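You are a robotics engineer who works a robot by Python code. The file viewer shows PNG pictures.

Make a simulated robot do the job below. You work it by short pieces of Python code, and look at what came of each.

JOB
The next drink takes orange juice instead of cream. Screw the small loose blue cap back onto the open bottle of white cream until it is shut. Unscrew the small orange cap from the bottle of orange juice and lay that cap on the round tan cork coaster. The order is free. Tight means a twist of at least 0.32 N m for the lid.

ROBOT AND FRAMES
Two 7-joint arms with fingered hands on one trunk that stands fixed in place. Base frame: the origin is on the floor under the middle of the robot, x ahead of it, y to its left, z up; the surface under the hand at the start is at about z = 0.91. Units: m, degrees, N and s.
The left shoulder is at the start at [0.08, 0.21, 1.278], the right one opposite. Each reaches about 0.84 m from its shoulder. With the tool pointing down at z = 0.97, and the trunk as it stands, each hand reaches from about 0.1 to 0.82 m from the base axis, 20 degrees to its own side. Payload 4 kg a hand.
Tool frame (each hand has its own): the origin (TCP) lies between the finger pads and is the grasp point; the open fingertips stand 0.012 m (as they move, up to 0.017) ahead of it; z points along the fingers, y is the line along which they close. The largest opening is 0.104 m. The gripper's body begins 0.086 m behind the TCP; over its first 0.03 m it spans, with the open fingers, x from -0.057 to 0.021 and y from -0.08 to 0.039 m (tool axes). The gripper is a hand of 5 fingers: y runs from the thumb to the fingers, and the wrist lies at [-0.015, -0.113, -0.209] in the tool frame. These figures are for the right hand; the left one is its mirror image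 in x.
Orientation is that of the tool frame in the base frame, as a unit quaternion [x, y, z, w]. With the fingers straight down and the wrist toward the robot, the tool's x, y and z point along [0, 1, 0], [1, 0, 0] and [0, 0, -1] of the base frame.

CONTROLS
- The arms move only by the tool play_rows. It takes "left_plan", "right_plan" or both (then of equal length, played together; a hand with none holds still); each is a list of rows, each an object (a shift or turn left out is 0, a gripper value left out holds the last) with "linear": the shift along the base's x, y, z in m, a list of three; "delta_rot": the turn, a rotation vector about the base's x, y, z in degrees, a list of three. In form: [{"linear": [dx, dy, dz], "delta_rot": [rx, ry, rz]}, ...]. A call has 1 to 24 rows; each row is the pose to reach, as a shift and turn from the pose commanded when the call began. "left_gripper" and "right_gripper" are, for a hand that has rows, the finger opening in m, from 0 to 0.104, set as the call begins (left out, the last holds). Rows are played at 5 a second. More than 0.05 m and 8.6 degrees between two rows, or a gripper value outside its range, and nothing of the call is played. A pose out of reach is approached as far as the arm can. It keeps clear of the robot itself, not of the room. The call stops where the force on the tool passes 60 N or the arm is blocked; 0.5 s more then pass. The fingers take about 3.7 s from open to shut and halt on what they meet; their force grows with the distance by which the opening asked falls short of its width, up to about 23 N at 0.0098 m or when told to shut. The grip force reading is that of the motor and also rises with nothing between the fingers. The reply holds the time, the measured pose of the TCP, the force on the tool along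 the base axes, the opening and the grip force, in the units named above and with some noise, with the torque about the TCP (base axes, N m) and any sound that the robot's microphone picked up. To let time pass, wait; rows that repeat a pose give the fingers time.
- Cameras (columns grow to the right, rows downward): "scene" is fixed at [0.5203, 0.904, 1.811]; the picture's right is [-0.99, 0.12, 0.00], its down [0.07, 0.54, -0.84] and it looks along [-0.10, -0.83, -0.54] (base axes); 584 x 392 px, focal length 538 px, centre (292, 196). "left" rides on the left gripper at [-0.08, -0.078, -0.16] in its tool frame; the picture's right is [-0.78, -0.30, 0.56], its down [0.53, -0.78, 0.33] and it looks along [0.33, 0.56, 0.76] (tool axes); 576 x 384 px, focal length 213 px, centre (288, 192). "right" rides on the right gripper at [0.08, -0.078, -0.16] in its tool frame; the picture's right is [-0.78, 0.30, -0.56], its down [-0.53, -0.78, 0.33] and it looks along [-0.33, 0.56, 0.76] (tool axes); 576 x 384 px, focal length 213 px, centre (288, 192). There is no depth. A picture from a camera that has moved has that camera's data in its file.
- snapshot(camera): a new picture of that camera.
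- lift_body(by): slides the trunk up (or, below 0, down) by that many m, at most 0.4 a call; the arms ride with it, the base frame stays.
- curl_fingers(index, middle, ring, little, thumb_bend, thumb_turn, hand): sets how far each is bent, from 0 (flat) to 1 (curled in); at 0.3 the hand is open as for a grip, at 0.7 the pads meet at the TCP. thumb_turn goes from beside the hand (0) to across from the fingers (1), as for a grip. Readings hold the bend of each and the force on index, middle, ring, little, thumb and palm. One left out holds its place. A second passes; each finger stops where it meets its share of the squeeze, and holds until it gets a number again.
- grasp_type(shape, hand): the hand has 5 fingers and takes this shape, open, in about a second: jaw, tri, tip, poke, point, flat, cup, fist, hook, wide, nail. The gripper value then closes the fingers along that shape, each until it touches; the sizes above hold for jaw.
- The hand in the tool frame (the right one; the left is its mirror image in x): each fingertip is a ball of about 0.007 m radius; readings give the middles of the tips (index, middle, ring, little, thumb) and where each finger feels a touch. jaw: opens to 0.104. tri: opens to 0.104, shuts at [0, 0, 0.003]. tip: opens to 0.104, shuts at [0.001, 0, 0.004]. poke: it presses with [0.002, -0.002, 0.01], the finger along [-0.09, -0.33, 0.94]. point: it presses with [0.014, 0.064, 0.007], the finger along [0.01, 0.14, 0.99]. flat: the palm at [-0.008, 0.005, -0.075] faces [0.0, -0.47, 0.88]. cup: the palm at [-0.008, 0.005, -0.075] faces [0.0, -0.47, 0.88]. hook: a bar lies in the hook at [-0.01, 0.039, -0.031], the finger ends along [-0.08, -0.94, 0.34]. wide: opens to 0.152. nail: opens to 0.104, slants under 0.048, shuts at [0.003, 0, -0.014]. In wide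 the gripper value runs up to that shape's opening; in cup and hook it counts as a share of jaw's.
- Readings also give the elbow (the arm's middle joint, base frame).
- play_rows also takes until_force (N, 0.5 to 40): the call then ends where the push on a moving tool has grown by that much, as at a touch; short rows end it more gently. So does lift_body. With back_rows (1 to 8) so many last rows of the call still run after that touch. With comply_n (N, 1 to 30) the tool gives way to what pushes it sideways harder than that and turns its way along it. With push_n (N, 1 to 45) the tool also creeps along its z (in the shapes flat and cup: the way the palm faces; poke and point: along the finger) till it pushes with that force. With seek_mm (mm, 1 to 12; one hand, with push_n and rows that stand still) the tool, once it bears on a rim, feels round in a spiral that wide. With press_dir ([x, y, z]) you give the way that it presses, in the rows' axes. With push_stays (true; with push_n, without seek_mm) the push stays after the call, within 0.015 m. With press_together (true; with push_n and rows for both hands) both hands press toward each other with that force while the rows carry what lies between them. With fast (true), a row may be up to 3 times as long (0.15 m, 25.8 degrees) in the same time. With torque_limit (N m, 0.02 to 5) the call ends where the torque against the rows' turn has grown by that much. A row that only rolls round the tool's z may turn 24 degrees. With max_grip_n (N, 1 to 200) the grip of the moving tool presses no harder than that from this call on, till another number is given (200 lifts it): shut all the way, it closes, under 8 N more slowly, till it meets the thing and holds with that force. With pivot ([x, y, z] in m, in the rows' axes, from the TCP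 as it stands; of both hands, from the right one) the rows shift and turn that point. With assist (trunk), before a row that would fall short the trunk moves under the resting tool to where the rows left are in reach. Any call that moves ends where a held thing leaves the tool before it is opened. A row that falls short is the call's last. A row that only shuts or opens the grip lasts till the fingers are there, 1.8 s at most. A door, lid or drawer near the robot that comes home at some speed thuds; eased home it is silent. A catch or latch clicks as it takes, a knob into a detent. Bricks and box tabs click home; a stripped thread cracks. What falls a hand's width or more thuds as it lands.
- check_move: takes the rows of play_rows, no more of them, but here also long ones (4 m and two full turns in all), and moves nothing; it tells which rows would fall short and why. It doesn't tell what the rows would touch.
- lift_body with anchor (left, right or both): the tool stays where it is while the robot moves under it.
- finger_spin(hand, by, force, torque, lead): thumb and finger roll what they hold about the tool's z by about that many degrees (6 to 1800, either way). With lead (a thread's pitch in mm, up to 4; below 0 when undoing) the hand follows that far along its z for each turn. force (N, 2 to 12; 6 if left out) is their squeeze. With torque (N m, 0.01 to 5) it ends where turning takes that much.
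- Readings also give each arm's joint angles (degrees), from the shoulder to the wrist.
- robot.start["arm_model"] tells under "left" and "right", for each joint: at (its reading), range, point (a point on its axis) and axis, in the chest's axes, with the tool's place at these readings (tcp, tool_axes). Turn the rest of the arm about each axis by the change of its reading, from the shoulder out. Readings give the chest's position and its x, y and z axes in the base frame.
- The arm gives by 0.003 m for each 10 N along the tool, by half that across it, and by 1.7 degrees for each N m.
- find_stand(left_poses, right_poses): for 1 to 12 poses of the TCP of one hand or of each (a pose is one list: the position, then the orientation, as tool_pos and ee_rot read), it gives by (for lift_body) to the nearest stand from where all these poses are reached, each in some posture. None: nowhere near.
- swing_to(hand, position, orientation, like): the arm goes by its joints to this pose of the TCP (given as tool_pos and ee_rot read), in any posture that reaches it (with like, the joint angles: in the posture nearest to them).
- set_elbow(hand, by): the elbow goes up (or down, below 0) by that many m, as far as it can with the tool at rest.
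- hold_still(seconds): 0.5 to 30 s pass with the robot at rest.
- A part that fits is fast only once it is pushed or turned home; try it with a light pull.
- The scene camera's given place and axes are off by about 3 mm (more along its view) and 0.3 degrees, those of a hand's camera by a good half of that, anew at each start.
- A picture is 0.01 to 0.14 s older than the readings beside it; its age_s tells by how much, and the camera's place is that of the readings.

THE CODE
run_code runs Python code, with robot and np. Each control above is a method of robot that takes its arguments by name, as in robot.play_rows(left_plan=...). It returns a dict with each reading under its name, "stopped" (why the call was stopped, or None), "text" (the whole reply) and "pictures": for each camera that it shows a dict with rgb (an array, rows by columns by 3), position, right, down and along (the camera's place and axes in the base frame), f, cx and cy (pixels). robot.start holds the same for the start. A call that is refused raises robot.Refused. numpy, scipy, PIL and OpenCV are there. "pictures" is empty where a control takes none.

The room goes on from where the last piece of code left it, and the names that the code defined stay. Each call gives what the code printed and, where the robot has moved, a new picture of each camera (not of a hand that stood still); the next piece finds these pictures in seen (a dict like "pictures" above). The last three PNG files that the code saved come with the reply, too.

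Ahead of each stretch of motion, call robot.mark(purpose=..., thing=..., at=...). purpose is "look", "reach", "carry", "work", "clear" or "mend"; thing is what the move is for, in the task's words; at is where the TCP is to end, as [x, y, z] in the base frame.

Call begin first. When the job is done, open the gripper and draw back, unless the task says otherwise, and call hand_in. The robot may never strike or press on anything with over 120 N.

Request:
begin()

```text
The code runs in /workdir/runs/start0.
clock: 0.0
left_tool_pos: [0.4945, 0.0052, 1.3292]
left_ee_rot: [0.707, 0.707, -0.001, -0.001]
left_ft_force: [-0.3, 0.4, 0.1]
left_torque: [-0.01, 0.03, 0.02]
left_gripper_width: 0.1037
left_grip_force: 0.0
left_shape: jaw
left_bend: [0.3, 0.3, 0.3, 0.3, 0.3, 0.97]
left_finger forces: [0.1, 0.0, 0.0, 0.0, 0.0, 0.0]
left_fingertips: [[-0.0065, 0.0583, 0.0036], [0.011, 0.059, 0.0041], [0.0275, 0.06, -0.0003], [0.0431, 0.0571, -0.0193], [0.0005, -0.0583, 0.0017]]
left_joint angles: [7.3, 108.0, -53.4, 78.8, 62.7, -115.4, 59.9]
left_elbow: [0.3643, 0.2627, 1.3632]
right_tool_pos: [0.4116, -0.4255, 1.3432]
right_ee_rot: [0.707, 0.707, -0.001, -0.001]
right_ft_force: [0.0, -0.2, 0.1]
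right_torque: [0.01, -0.02, 0.01]
right_gripper_width: 0.1037
right_grip_force: 0.0
right_shape: jaw
right_bend: [0.3, 0.3, 0.3, 0.3, 0.3, 0.97]
right_finger forces: [0.0, 0.1, 0.1, 0.0, 0.0, 0.0]
right_fingertips: [[0.0053, 0.0579, 0.0028], [-0.0109, 0.0591, 0.0037], [-0.0277, 0.0597, 0.0002], [-0.0431, 0.0566, -0.0186], [0.0002, -0.0591, 0.002]]
right_joint angles: [71.7, 95.6, -28.5, 84.3, 80.2, -115.4, 8.6]
right_elbow: [0.1637, -0.4984, 1.2886]
trunk travel left (down, up): [-0.653, 0.187]
chest position: [0.0033, -0.0027, 1.2781]
chest axes: [[1.0, -0.0004, -0.0025], [0.0004, 1.0, 0.0013], [0.0025, -0.0013, 1.0]]
at 0 s; pictures: scene, right, left
```

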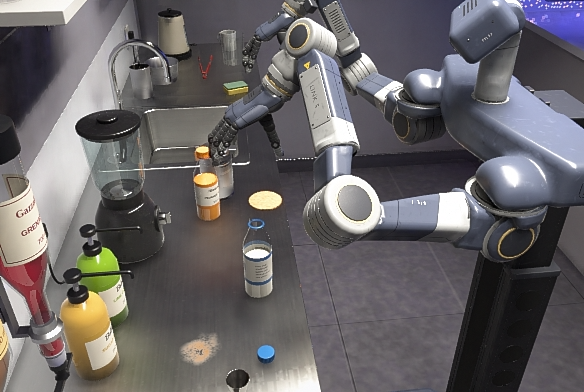

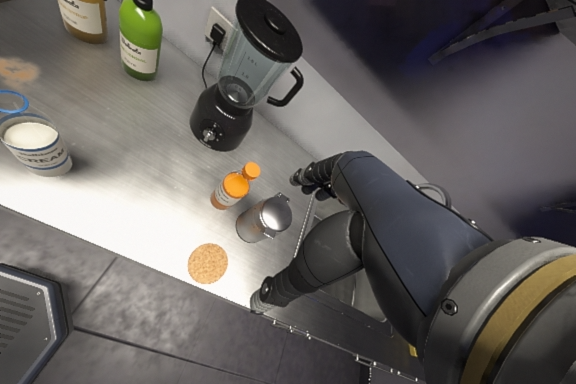

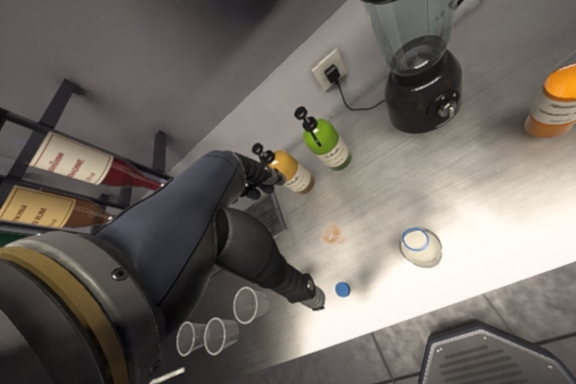

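```python
from PIL import Image
import json
print(robot.start.keys())
P=robot.start['pictures']
for k,p in P.items():
    print(k,{a:(b if a!='rgb' else b.shape) for a,b in p.items()})
    im=Image.fromarray(p['rgb']); im.resize((im.width*3,im.height*3),Image.LANCZOS).save(f'{k}0.png')
print(robot.start['arm_model'])
print([m for m in dir(robot) if not m.startswith('_')])
```

```text
dict_keys(['stopped', 'text', 'clock', 'left_tool_pos', 'left_ee_rot', 'left_ft_force', 'left_torque', 'left_gripper_width', 'left_grip_force', 'left_shape', 'left_bend', 'left_finger forces', 'left_fingertips', 'left_joint angles', 'left_elbow', 'right_tool_pos', 'right_ee_rot', 'right_ft_force', 'right_torque', 'right_gripper_width', 'right_grip_force', 'right_shape', 'right_bend', 'right_finger forces', 'right_fingertips', 'right_joint angles', 'right_elbow', 'trunk travel left (down, up)', 'chest position', 'chest axes', 'pictures', 'arm_model'])
scene {'position': array([0.5203, 0.904 , 1.811 ]), 'right': array([-0.9927,  0.1204,  0.    ]), 'down': array([ 0.0652,  0.5377, -0.8406]), 'along': array([-0.1012, -0.8345, -0.5416]), 'f': 538.5, 'cx': 292.0, 'cy': 196.0, 'age_s': 0.128, 'rgb': (392, 584, 3)}
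right {'position': array([ 0.3362, -0.3461,  1.5035]), 'right': array([ 0.2962, -0.7766,  0.556 ]), 'down': array([-0.7778, -0.534 , -0.3315]), 'along': array([ 0.5543, -0.3343, -0.7623]), 'f': 212.9, 'cx': 288.0, 'cy': 192.0, 'age_s': 0.019, 'rgb': (384, 576, 3)}
left {'position': array([ 0.418 , -0.0739,  1.49  ]), 'right': array([-0.2957, -0.7764, -0.5566]), 'down': array([-0.7784,  0.5336, -0.3307]), 'along': array([ 0.5537,  0.3354, -0.7621]), 'f': 212.9, 'cx': 288.0, 'cy': 192.0, 'age_s': 0.036, 'rgb': (384, 576, 3)}
{'left': {'at': [7.26, 107.96, -53.4, 78.82, 62.73, -115.43, 59.85], 'range': [[-107.0, 107.0], [-66.0, 124.0], [-147.0, 147.0], [2.0, 147.0], [-164.0, 164.0], [-115.0, 115.0], [-172.0, 172.0]], 'point': [[0.0766, 0.2118, 0.07], [0.0768, 0.2117, 0.0], [0.1616, 0.2225, 0.028], [0.3613, 0.2642, 0.0818], [0.3522, 0.1838, 0.1372], [0.3731, 0.0247, 0.2632], [0.4154, 0.0246, 0.2074]], 'axis': [[-0.0025, 0.0013, 1.0], [0.1264, -0.992, 0.0016], [-0.9429, -0.1206, -0.3105], [0.3228, -0.5612, -0.7621], [-0.1021, 0.7799, -0.6175], [-0.6884, -0.5035, -0.5221], [-0.6047, 0.001, 0.7964]], 'slides': [False, False, False, False, False, False, False], 'tcp': [0.4873, 0.0094, 0.0544], 'tool_axes': [[-0.0006, 1.0, -0.0017], [1.0, 0.0006, 0.0036], [0.0036, -0.0017, -1.0]]}, 'right': {'at': [71.74, 95.6, -28.46, 84.26, 80.17, -115.36, 8.59], 'range': [[-107.0, 107.0], [-66.0, 124.0], [-147.0, 147.0], [2.0, 147.0], [-164.0, 164.0], [-115.0, 115.0], [-172.0, 172.0]], 'point': [[0.0766, -0.2082, 0.0706], [0.0768, -0.2083, 0.0006], [0.1048, -0.2934, 0.0095], [0.1618, -0.4965, 0.0129], [0.1998, -0.4641, 0.0973], [0.2921, -0.4363, 0.2771], [0.3345, -0.4364, 0.2214]], 'axis': [[0.0025, -0.0013, -1.0], [-0.9496, -0.3133, -0.002], [0.3116, -0.945, 0.0996], [-0.8507, -0.2307, 0.4724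], [0.4524, 0.1364, 0.8813], [0.1186, -0.9887, 0.0921], [0.6049, -0.0016, -0.7963]], 'slides': [False, False, False, False, False, False, False], 'tcp': [0.4064, -0.4217, 0.0683], 'tool_axes': [[0.0003, 1.0, -0.0018], [1.0, -0.0003, 0.0039], [0.0039, -0.0018, -1.0]]}}
['Refused', 'start']
at 0 s; pictures: scene0.png, right0.png, left0.png
```

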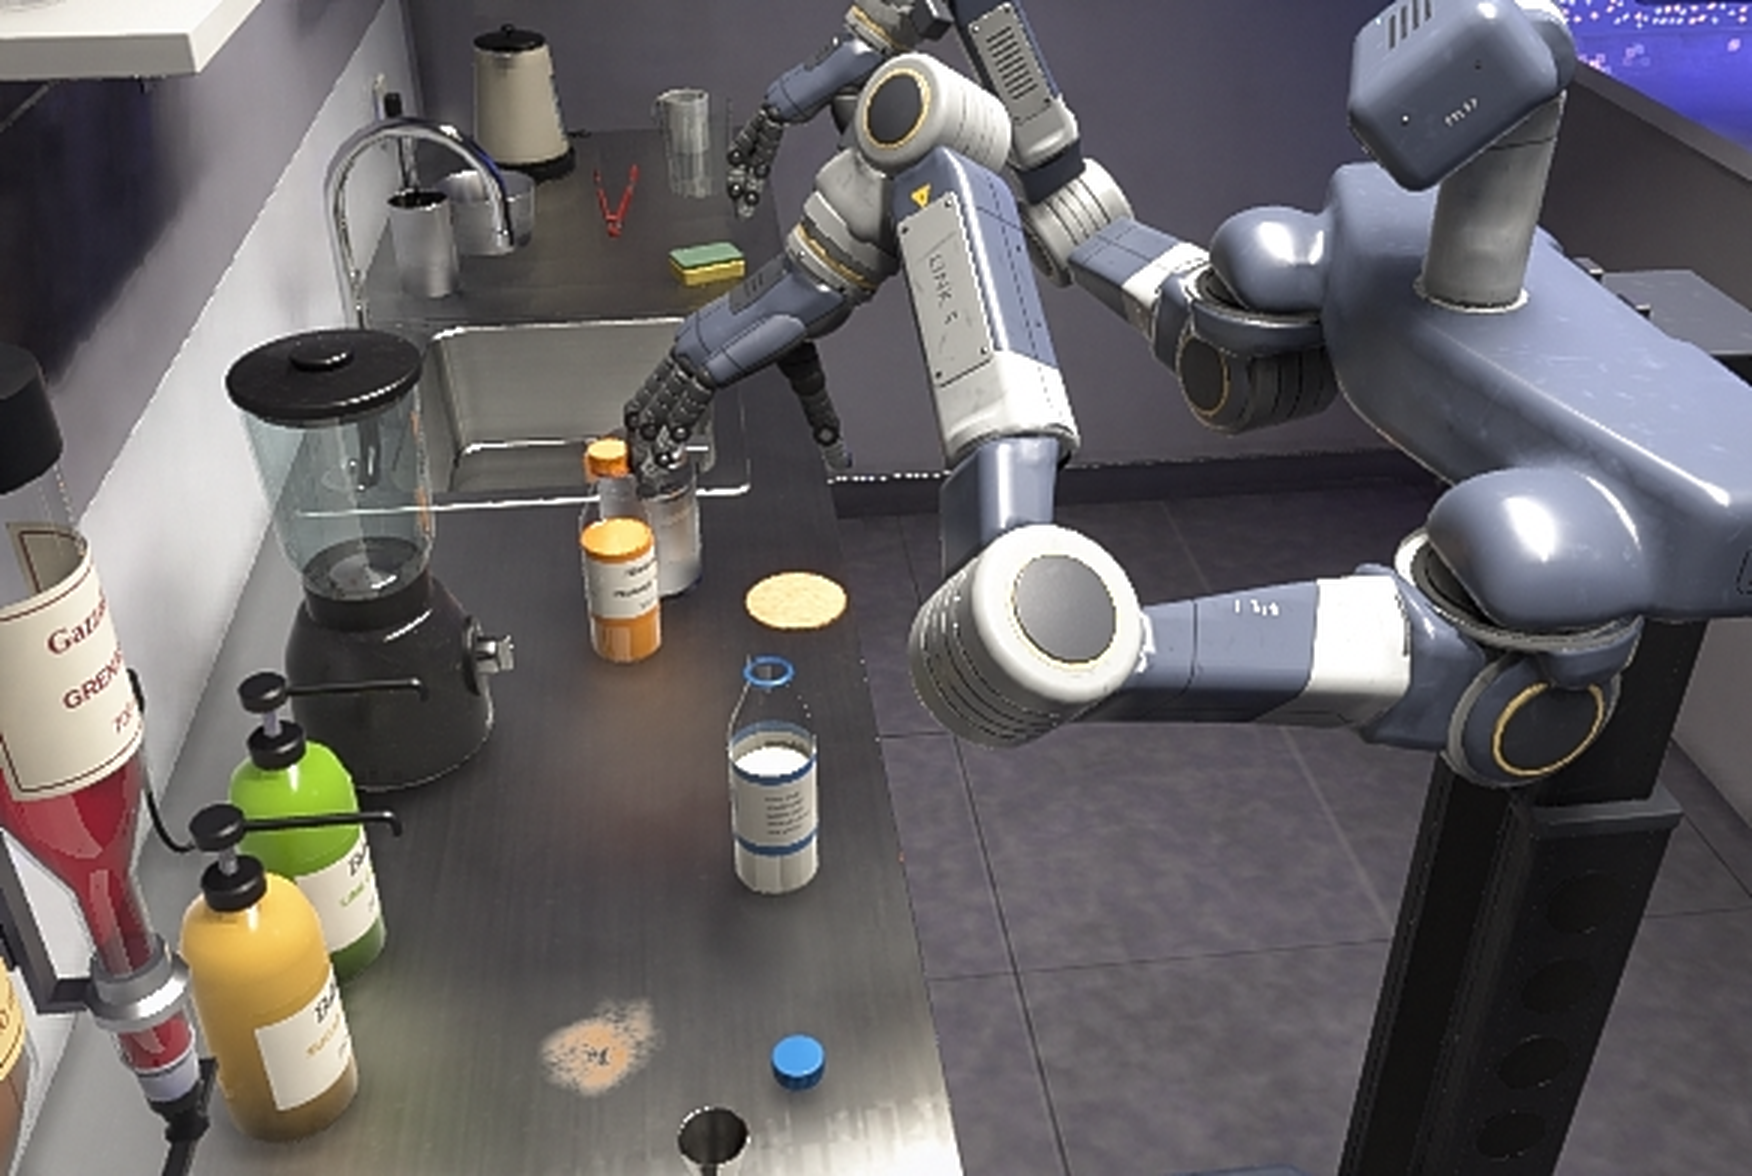

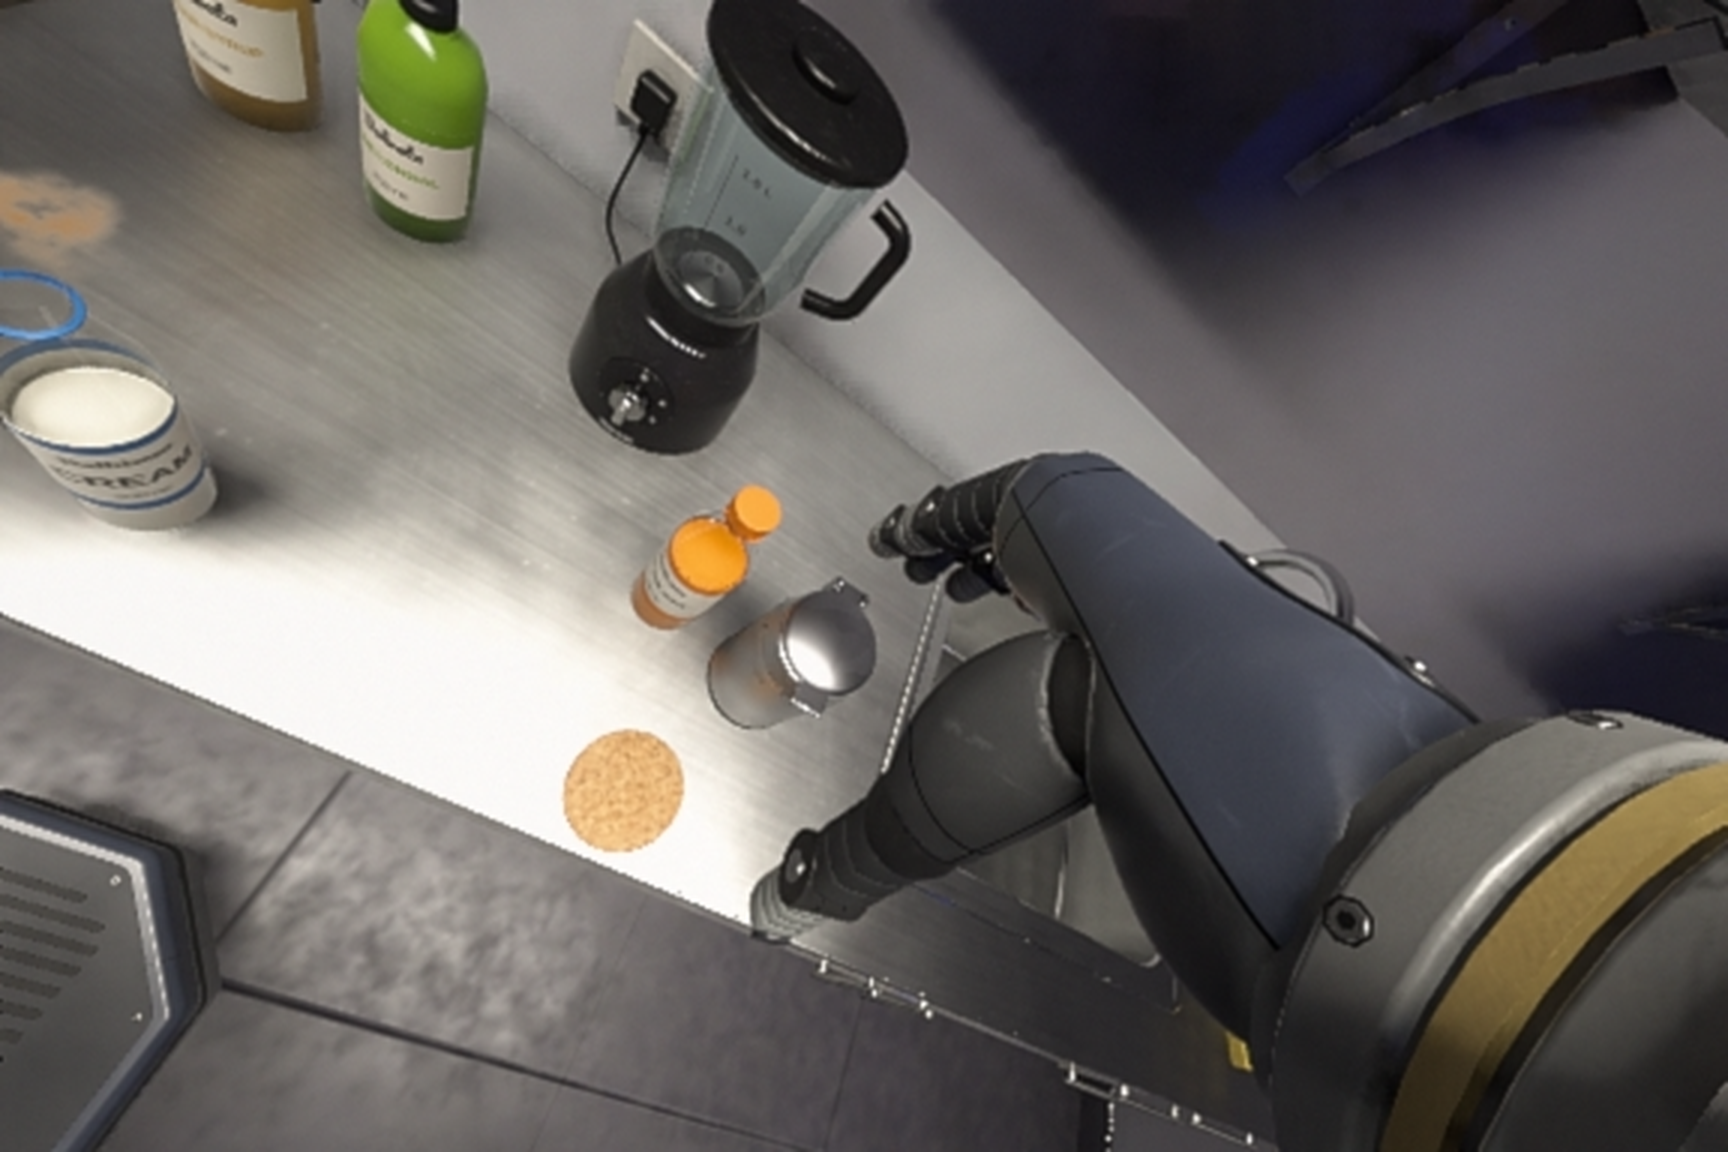

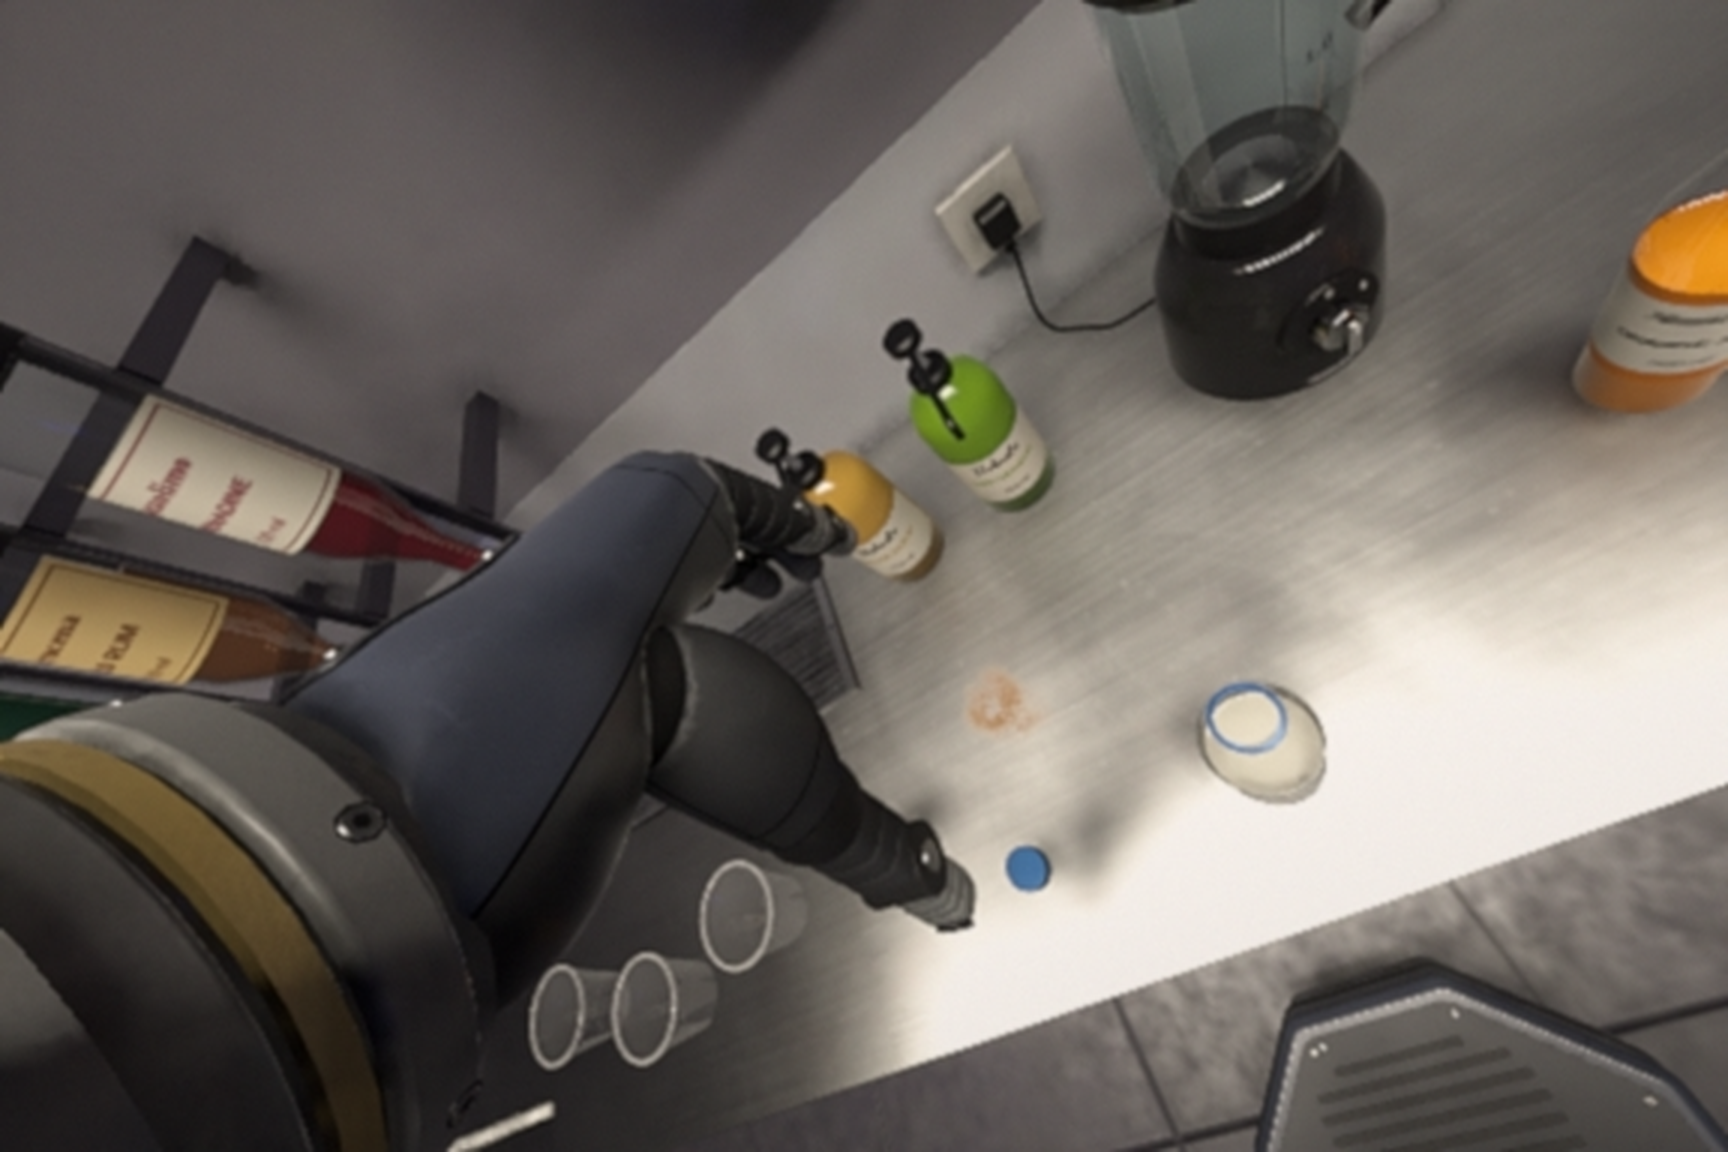

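```python
from scipy.spatial.transform import Rotation as R
import cv2
def ray(p,u,v):
    d=np.array(p['along'])+np.array(p['right'])*(u-p['cx'])/p['f']+np.array(p['down'])*(v-p['cy'])/p['f']
    return np.array(p['position']),d/np.linalg.norm(d)
def atz(p,u,v,z):
    o,d=ray(p,u,v); return o+d*(z-o[2])/d[2]
def tri(*obs):
    A=np.zeros((3,3));b=np.zeros(3);rs=[ray(*o) for o in obs]
    for o,d in rs:
        M=np.eye(3)-np.outer(d,d);A+=M;b+=M@o
    X=np.linalg.solve(A,b)
    return X.round(4),[round(float(np.linalg.norm(np.cross(X-o,d))),4) for o,d in rs]
def proj(p,X):
    d=np.array(X,float)-p['position']; z=d@p['along']
    return np.stack([p['cx']+p['f']*(d@p['right'])/z,p['cy']+p['f']*(d@p['down'])/z],-1)
def crop(p,u0,v0,u1,v1,name,s=10,pts=None,lines=None,gam=1):
    a=p['rgb'][v0:v1,u0:u1]
    a=(255*(a/255.)**gam).astype(np.uint8)
    a=cv2.resize(a,None,fx=s,fy=s,interpolation=cv2.INTER_CUBIC)
    if pts is not None:
        for q in pts:
            uv=proj(p,q); cv2.circle(a,(int((uv[0]-u0)*s),int((uv[1]-v0)*s)),3,(255,0,0),-1)
    if lines is not None:
        for L in lines:
            uv=(proj(p,L)-[u0,v0])*s; cv2.polylines(a,[uv.astype(np.int32)],False,(255,0,0),1,cv2.LINE_AA)
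    if name: Image.fromarray(a).save(name)
    return a
def circ(c,r,z=None):
    t=np.linspace(0,2*np.pi,60); return np.stack([c[0]+r*np.cos(t),c[1]+r*np.sin(t),np.full(60,c[2] if z is None else z)],1)
S,Rr,L=P['scene'],P['right'],P['left']
print('blue cap top',tri((S,798/3,1055/3),(L,1027/3,868/3)))
print('ring',tri((S,769/3,671/3),(L,1246/3,717/3),(Rr,27/3,304/3)))
print('orange cap top',tri((S,607/3,450/3),(Rr,757/3,509/3)))
print('coaster',tri((S,796/3,600/3),(Rr,623/3,790/3)))
print('stain',tri((S,598/3,1055/3),(L,998/3,707/3),(Rr,40/3,207/3)))
crop(S,230,205,290,305,'a.png');crop(S,180,135,295,230,'b.png');crop(L,320,210,460,310,'c.png')
```

```text
blue cap top (array([0.4825, 0.1303, 0.9249]), [0.0011, 0.0011])
ring (array([ 0.4832, -0.0777,  1.1065]), [0.0015, 0.0021, 0.0007])
orange cap top (array([ 0.6066, -0.4144,  1.1237]), [0.0008, 0.0008])
coaster (array([ 0.4356, -0.4661,  0.9136]), [0.0003, 0.0003])
stain (array([0.6215, 0.1006, 0.9111]), [0.0007, 0.002, 0.0018])
at 0 s; pictures: a.png, b.png, c.png
```

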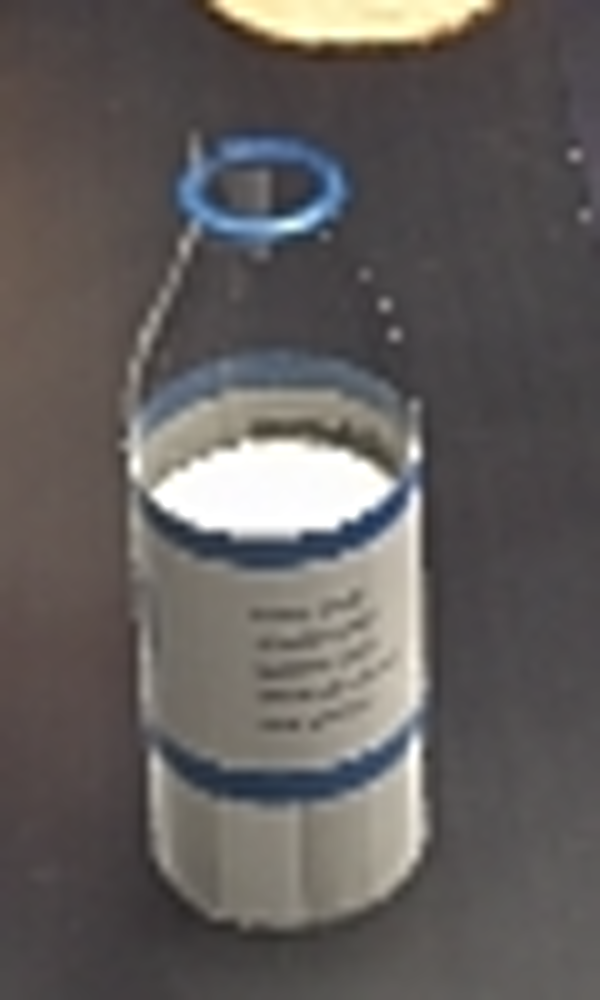

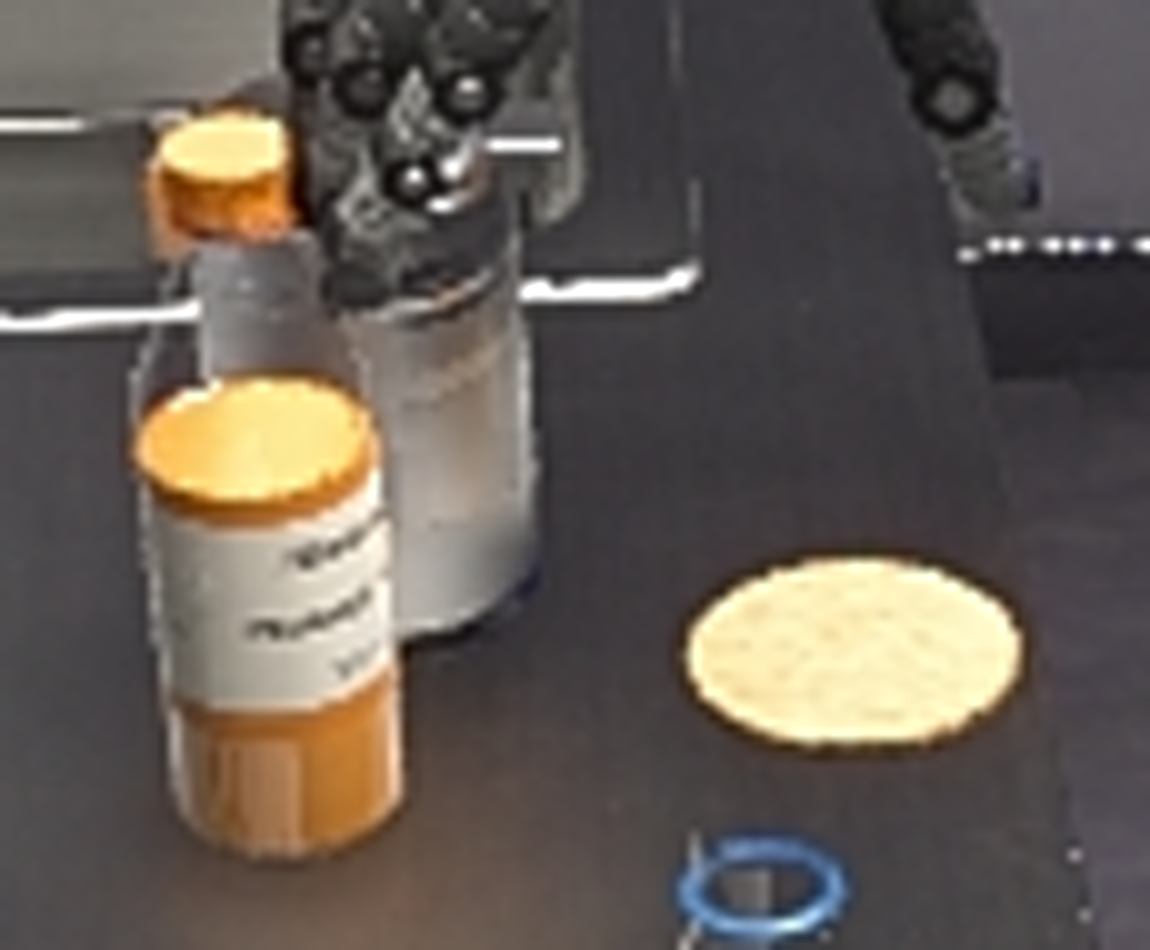

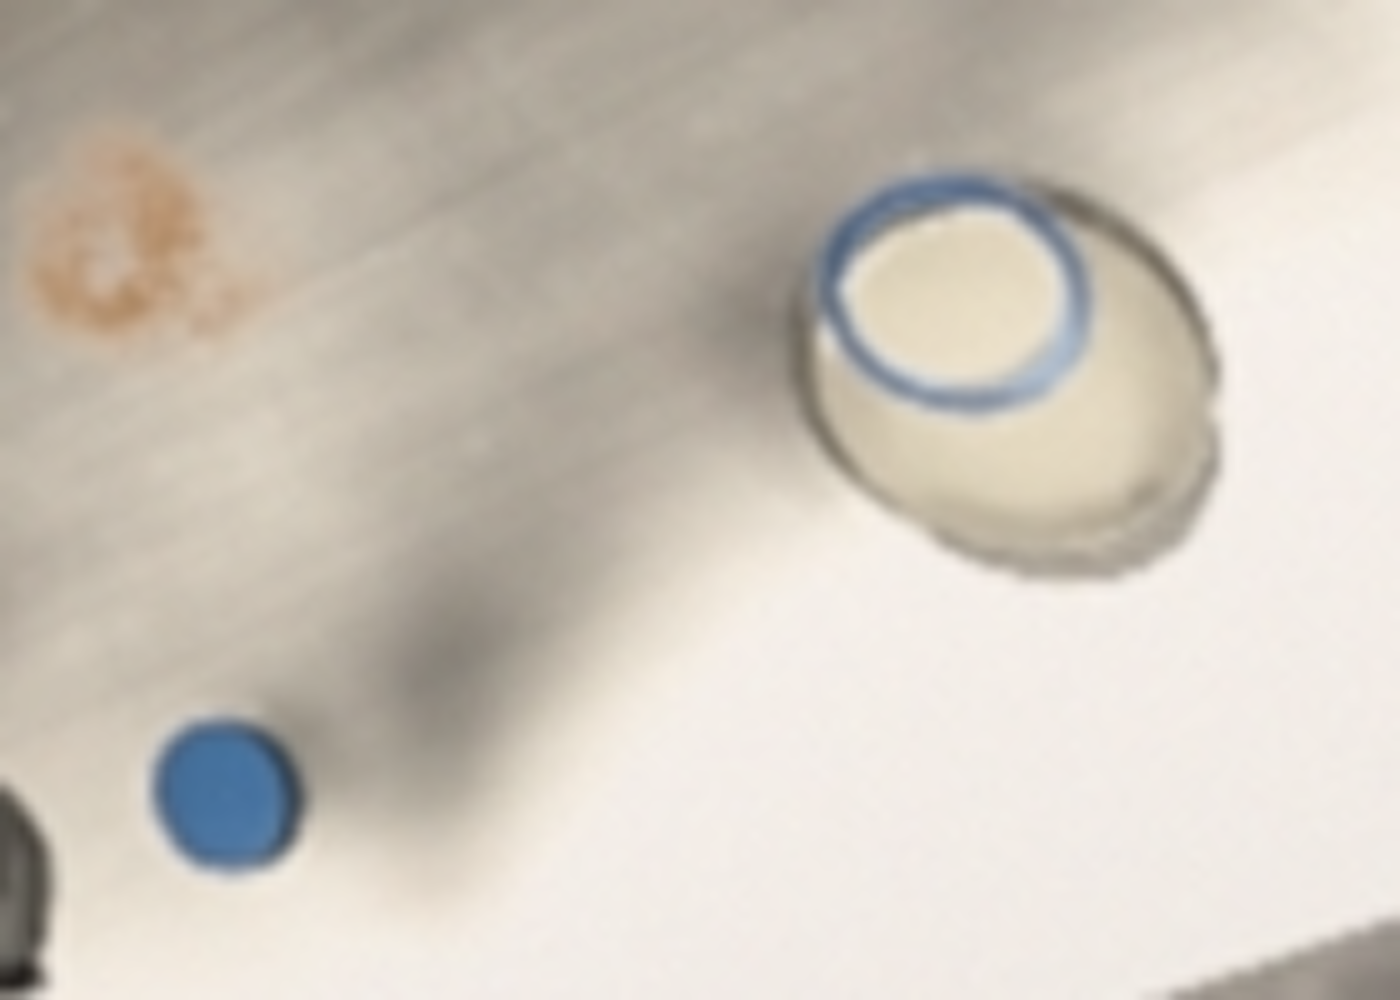

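```python
def snap(cam,n=1):
    acc=None
    for i in range(n):
        r=robot.snapshot(camera=cam); p=r['pictures'][cam]
        acc=p['rgb'].astype(float) if acc is None else acc+p['rgb']
    p=dict(p); p['rgb']=(acc/n).round().astype(np.uint8); 
    return p
r=robot.snapshot(camera='scene'); print(r.keys(), r['text'][:300])
S=snap('scene',6);Rr=snap('right',6);L=snap('left',6)
C=np.array([0.4832,-0.0777,1.1065]); O=np.array([0.6066,-0.4144,1.1237]); B=np.array([0.4825,0.1303,0.9249])
ls=[circ(C,0.018),circ(C,0.033,0.91),circ(C,0.033,1.03),circ(O,0.018),circ(O,0.018,1.108),circ(O,0.033,0.91),circ(O,0.033,1.03),circ(B,0.018),circ(B,0.018,0.91)]
a=crop(S,170,135,300,392,None,s=6,lines=ls); b=crop(S,170,135,300,392,None,s=6,gam=0.7)
Image.fromarray(np.hstack([a,b])).save('a.png')
crop(Rr,0,70,310,300,'b.png',s=5,lines=ls)
crop(L,270,200,460,330,'c.png',s=8,lines=ls)
```

```text
dict_keys(['stopped', 'text', 'taken', 'pictures']) taken
at 0 s; pictures: a.png, b.png, c.png
```

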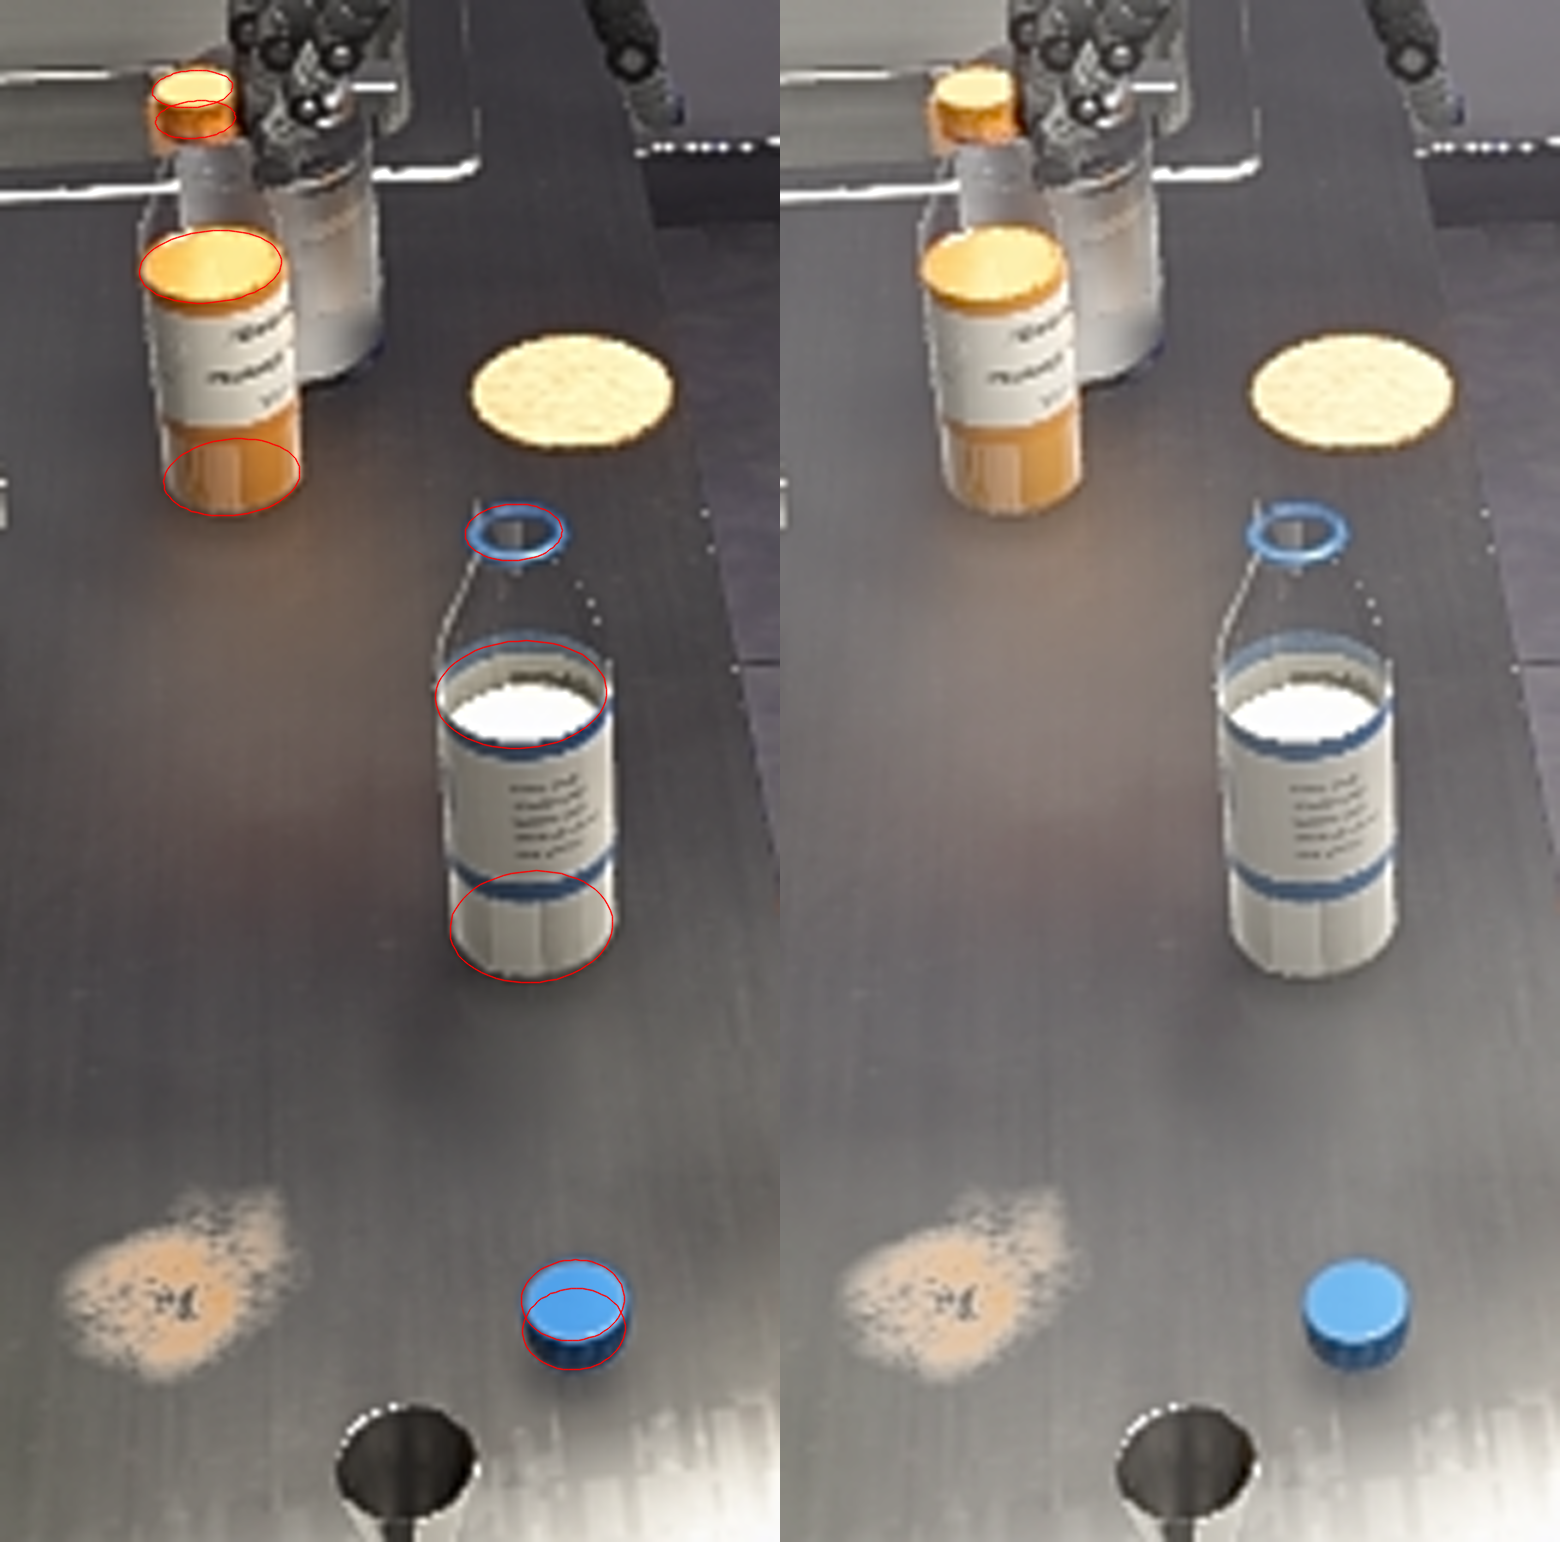

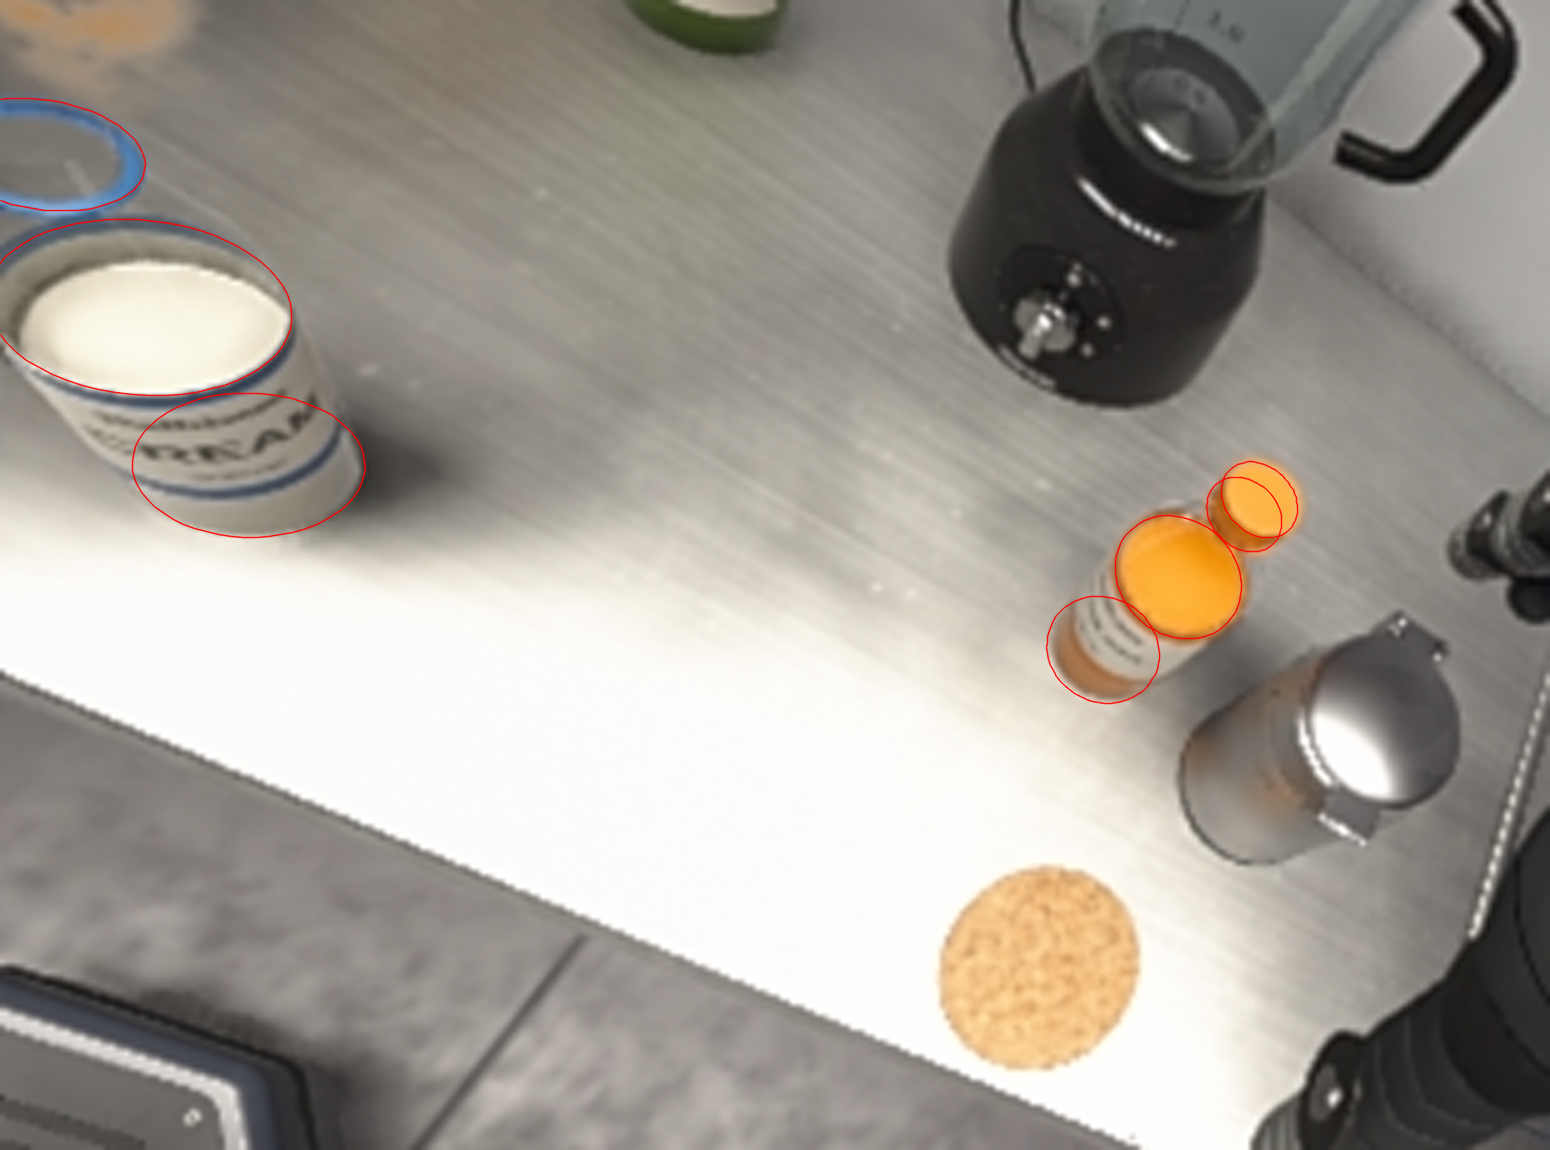

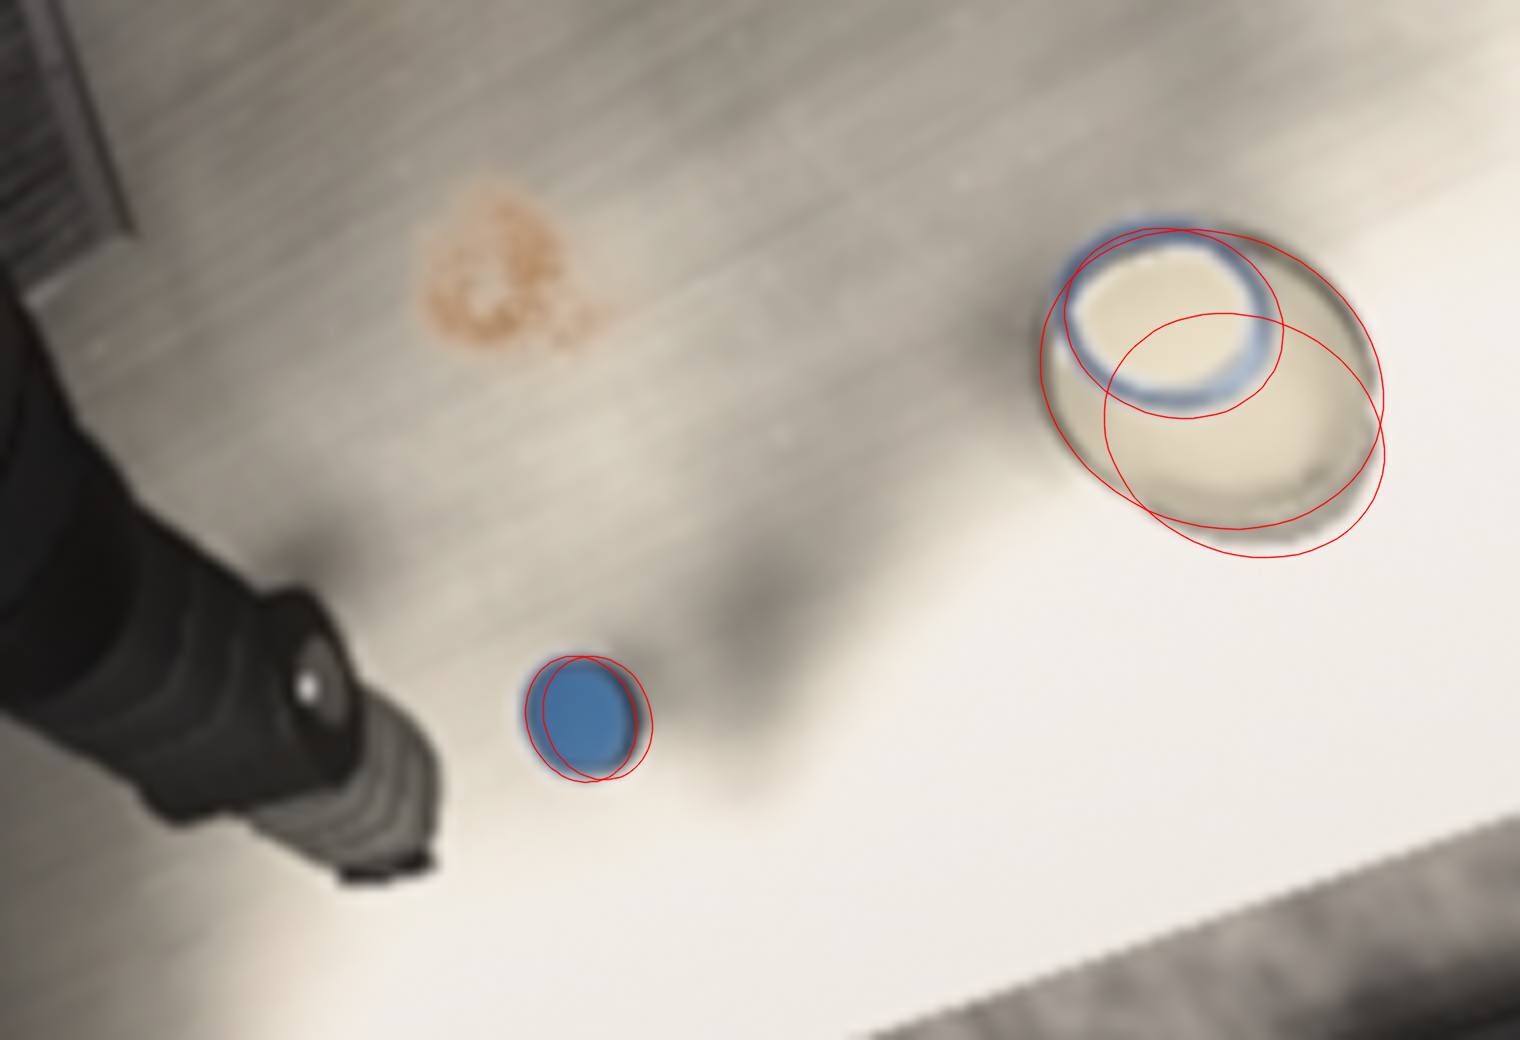

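```python
print('knob',tri((S,503/3,654/3),(Rr,622/3,410/3),(L,1352/3,333/3)))
print('blender lid',tri((S,322/3,355/3),(Rr,828/3,66/3)))
for uv in [(1180/5,70+775/5),(1255/5,70+865/5)]: print('can base edge',atz(Rr,*uv,0.91))
for z in (1.05,1.08,1.1): print('can top',atz(Rr,1385/5,70+725/5,z))
for z in (0.95,0.97,0.99): print('jigger',atz(S,713/3,1135/3,z))
print('edge',atz(Rr,0,613/3,0.91),atz(Rr,750/3,930/3,0.91),atz(L,1727/3,785/3,0.91),atz(L,1000/3,1040/3,0.91))
print('green pump',tri((S,263/3,688/3),(L,900/3,338/3)),tri((S,418/3,687/3),(L,958/3,432/3)))
print('yellow pump',tri((S,217/3,824/3),(L,772/3,443/3)))
AM=robot.start['arm_model']
def fk(h,q,chest=np.array([0.0033,-0.0027,1.2781]),cax=np.array(robot.start['chest axes'])):
    m=AM[h]; pts=np.array(m['point'],float); ax=np.array(m['axis'],float); ax/=np.linalg.norm(ax,axis=1)[:,None]
    Rm=np.eye(3); t=np.zeros(3); out=[]
    for i in range(7):
        out.append(Rm@pts[i]+t)
        Ri=R.from_rotvec(ax[i]*np.radians(q[i]-m['at'][i])).as_matrix()
        t=Rm@(pts[i]-Ri@pts[i])+t; Rm=Rm@Ri
    tcp=Rm@np.array(m['tcp'])+t; Rt=Rm@np.array(m['tool_axes']).T
    W=cax.T
    return chest+W@tcp, W@Rt, chest+np.array(out)@W.T
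for h in('left','right'):
    p,Rt,js=fk(h,robot.start[h+'_joint angles']); print(p.round(4),R.from_matrix(Rt).as_quat().round(3)); print(js.round(3))
    print(np.linalg.norm(js[3]-js[1]),np.linalg.norm(js[5]-js[3]))
def side(h,phi,pitch=0):
    z=np.array([np.cos(np.radians(phi)),np.sin(np.radians(phi)),0]); x=np.array([0,0,1. if h=='right' else -1.]); y=np.cross(z,x)
    r=R.from_matrix(np.stack([x,y,z],1))
    return R.from_rotvec(np.cross([0,0,1],z)*np.radians(pitch))*r
def down(yaw): return R.from_euler('z',yaw,degrees=True)*R.from_matrix(np.array([[0,1,0],[1,0,0],[0,0,-1.]]).T)
def pose(p,r): return [float(v) for v in p]+[float(v) for v in r.as_quat()]
for pitch in (0,10,20):
    print(pitch,robot.find_stand(left_poses=[pose([O[0],O[1],1.01],side('left',-78,pitch))],right_poses=[pose([O[0],O[1],1.118],down(0)),pose([O[0],O[1],1.16],down(0)),pose([0.4356,-0.466,0.925],down(0))])['text'])
print(robot.find_stand(right_poses=[pose([C[0],C[1],1.01],side('right',80))],left_poses=[pose([C[0],C[1],1.118],down(-30)),pose([C[0],C[1],1.16],down(-30)),pose([B[0],B[1],0.92],down(0))])['text'])
```

```text
knob (array([ 0.7071, -0.289 ,  0.9941]), [0.0014, 0.0008, 0.0021])
blender lid (array([ 0.8088, -0.2902,  1.2861]), [0.0016, 0.0016])
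can base edge [ 0.56209848 -0.48823592  0.91      ]
can base edge [ 0.5363879  -0.55308825  0.91      ]
can top [ 0.58573855 -0.53908829  1.05      ]
can top [ 0.56923104 -0.5263217   1.08      ]
can top [ 0.55822603 -0.51781064  1.1       ]
jigger [0.54222289 0.21144083 0.95      ]
jigger [0.54171365 0.22752815 0.97      ]
jigger [0.5412044  0.24361547 0.99      ]
edge [ 0.37821086 -0.08089223  0.91      ] [ 0.3761362  -0.62525968  0.91      ] [ 0.38205055 -0.26660963  0.91      ] [0.37931856 0.21470014 0.91      ]
green pump (array([ 0.8279, -0.0279,  1.1578]), [0.0, 0.0]) (array([ 0.7251, -0.0293,  1.1474]), [0.0014, 0.0014])
yellow pump (array([0.83  , 0.1092, 1.1559]), [0.0009, 0.0009])
[0.4911 0.0067 1.3317] [0.706 0.708 0.    0.001]
[[0.08  0.209 1.348]
 [0.08  0.209 1.278]
 [0.165 0.22  1.306]
 [0.365 0.261 1.36 ]
 [0.356 0.181 1.415]
 [0.377 0.022 1.541]
 [0.419 0.022 1.485]]
0.30064639113218516 0.3006754932959119
[ 0.4097 -0.4242  1.3446] [ 0.707  0.707 -0.     0.   ]
[[ 0.08  -0.211  1.348]
 [ 0.08  -0.211  1.278]
 [ 0.108 -0.296  1.287]
 [ 0.165 -0.499  1.29 ]
 [ 0.203 -0.467  1.374]
 [ 0.296 -0.439  1.554]
 [ 0.338 -0.439  1.498]]
0.30072559817566247 0.30067333748110997
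0 by: None
10 by: None
20 by: None
by: 0.0
at 0 s; pictures: scene
```

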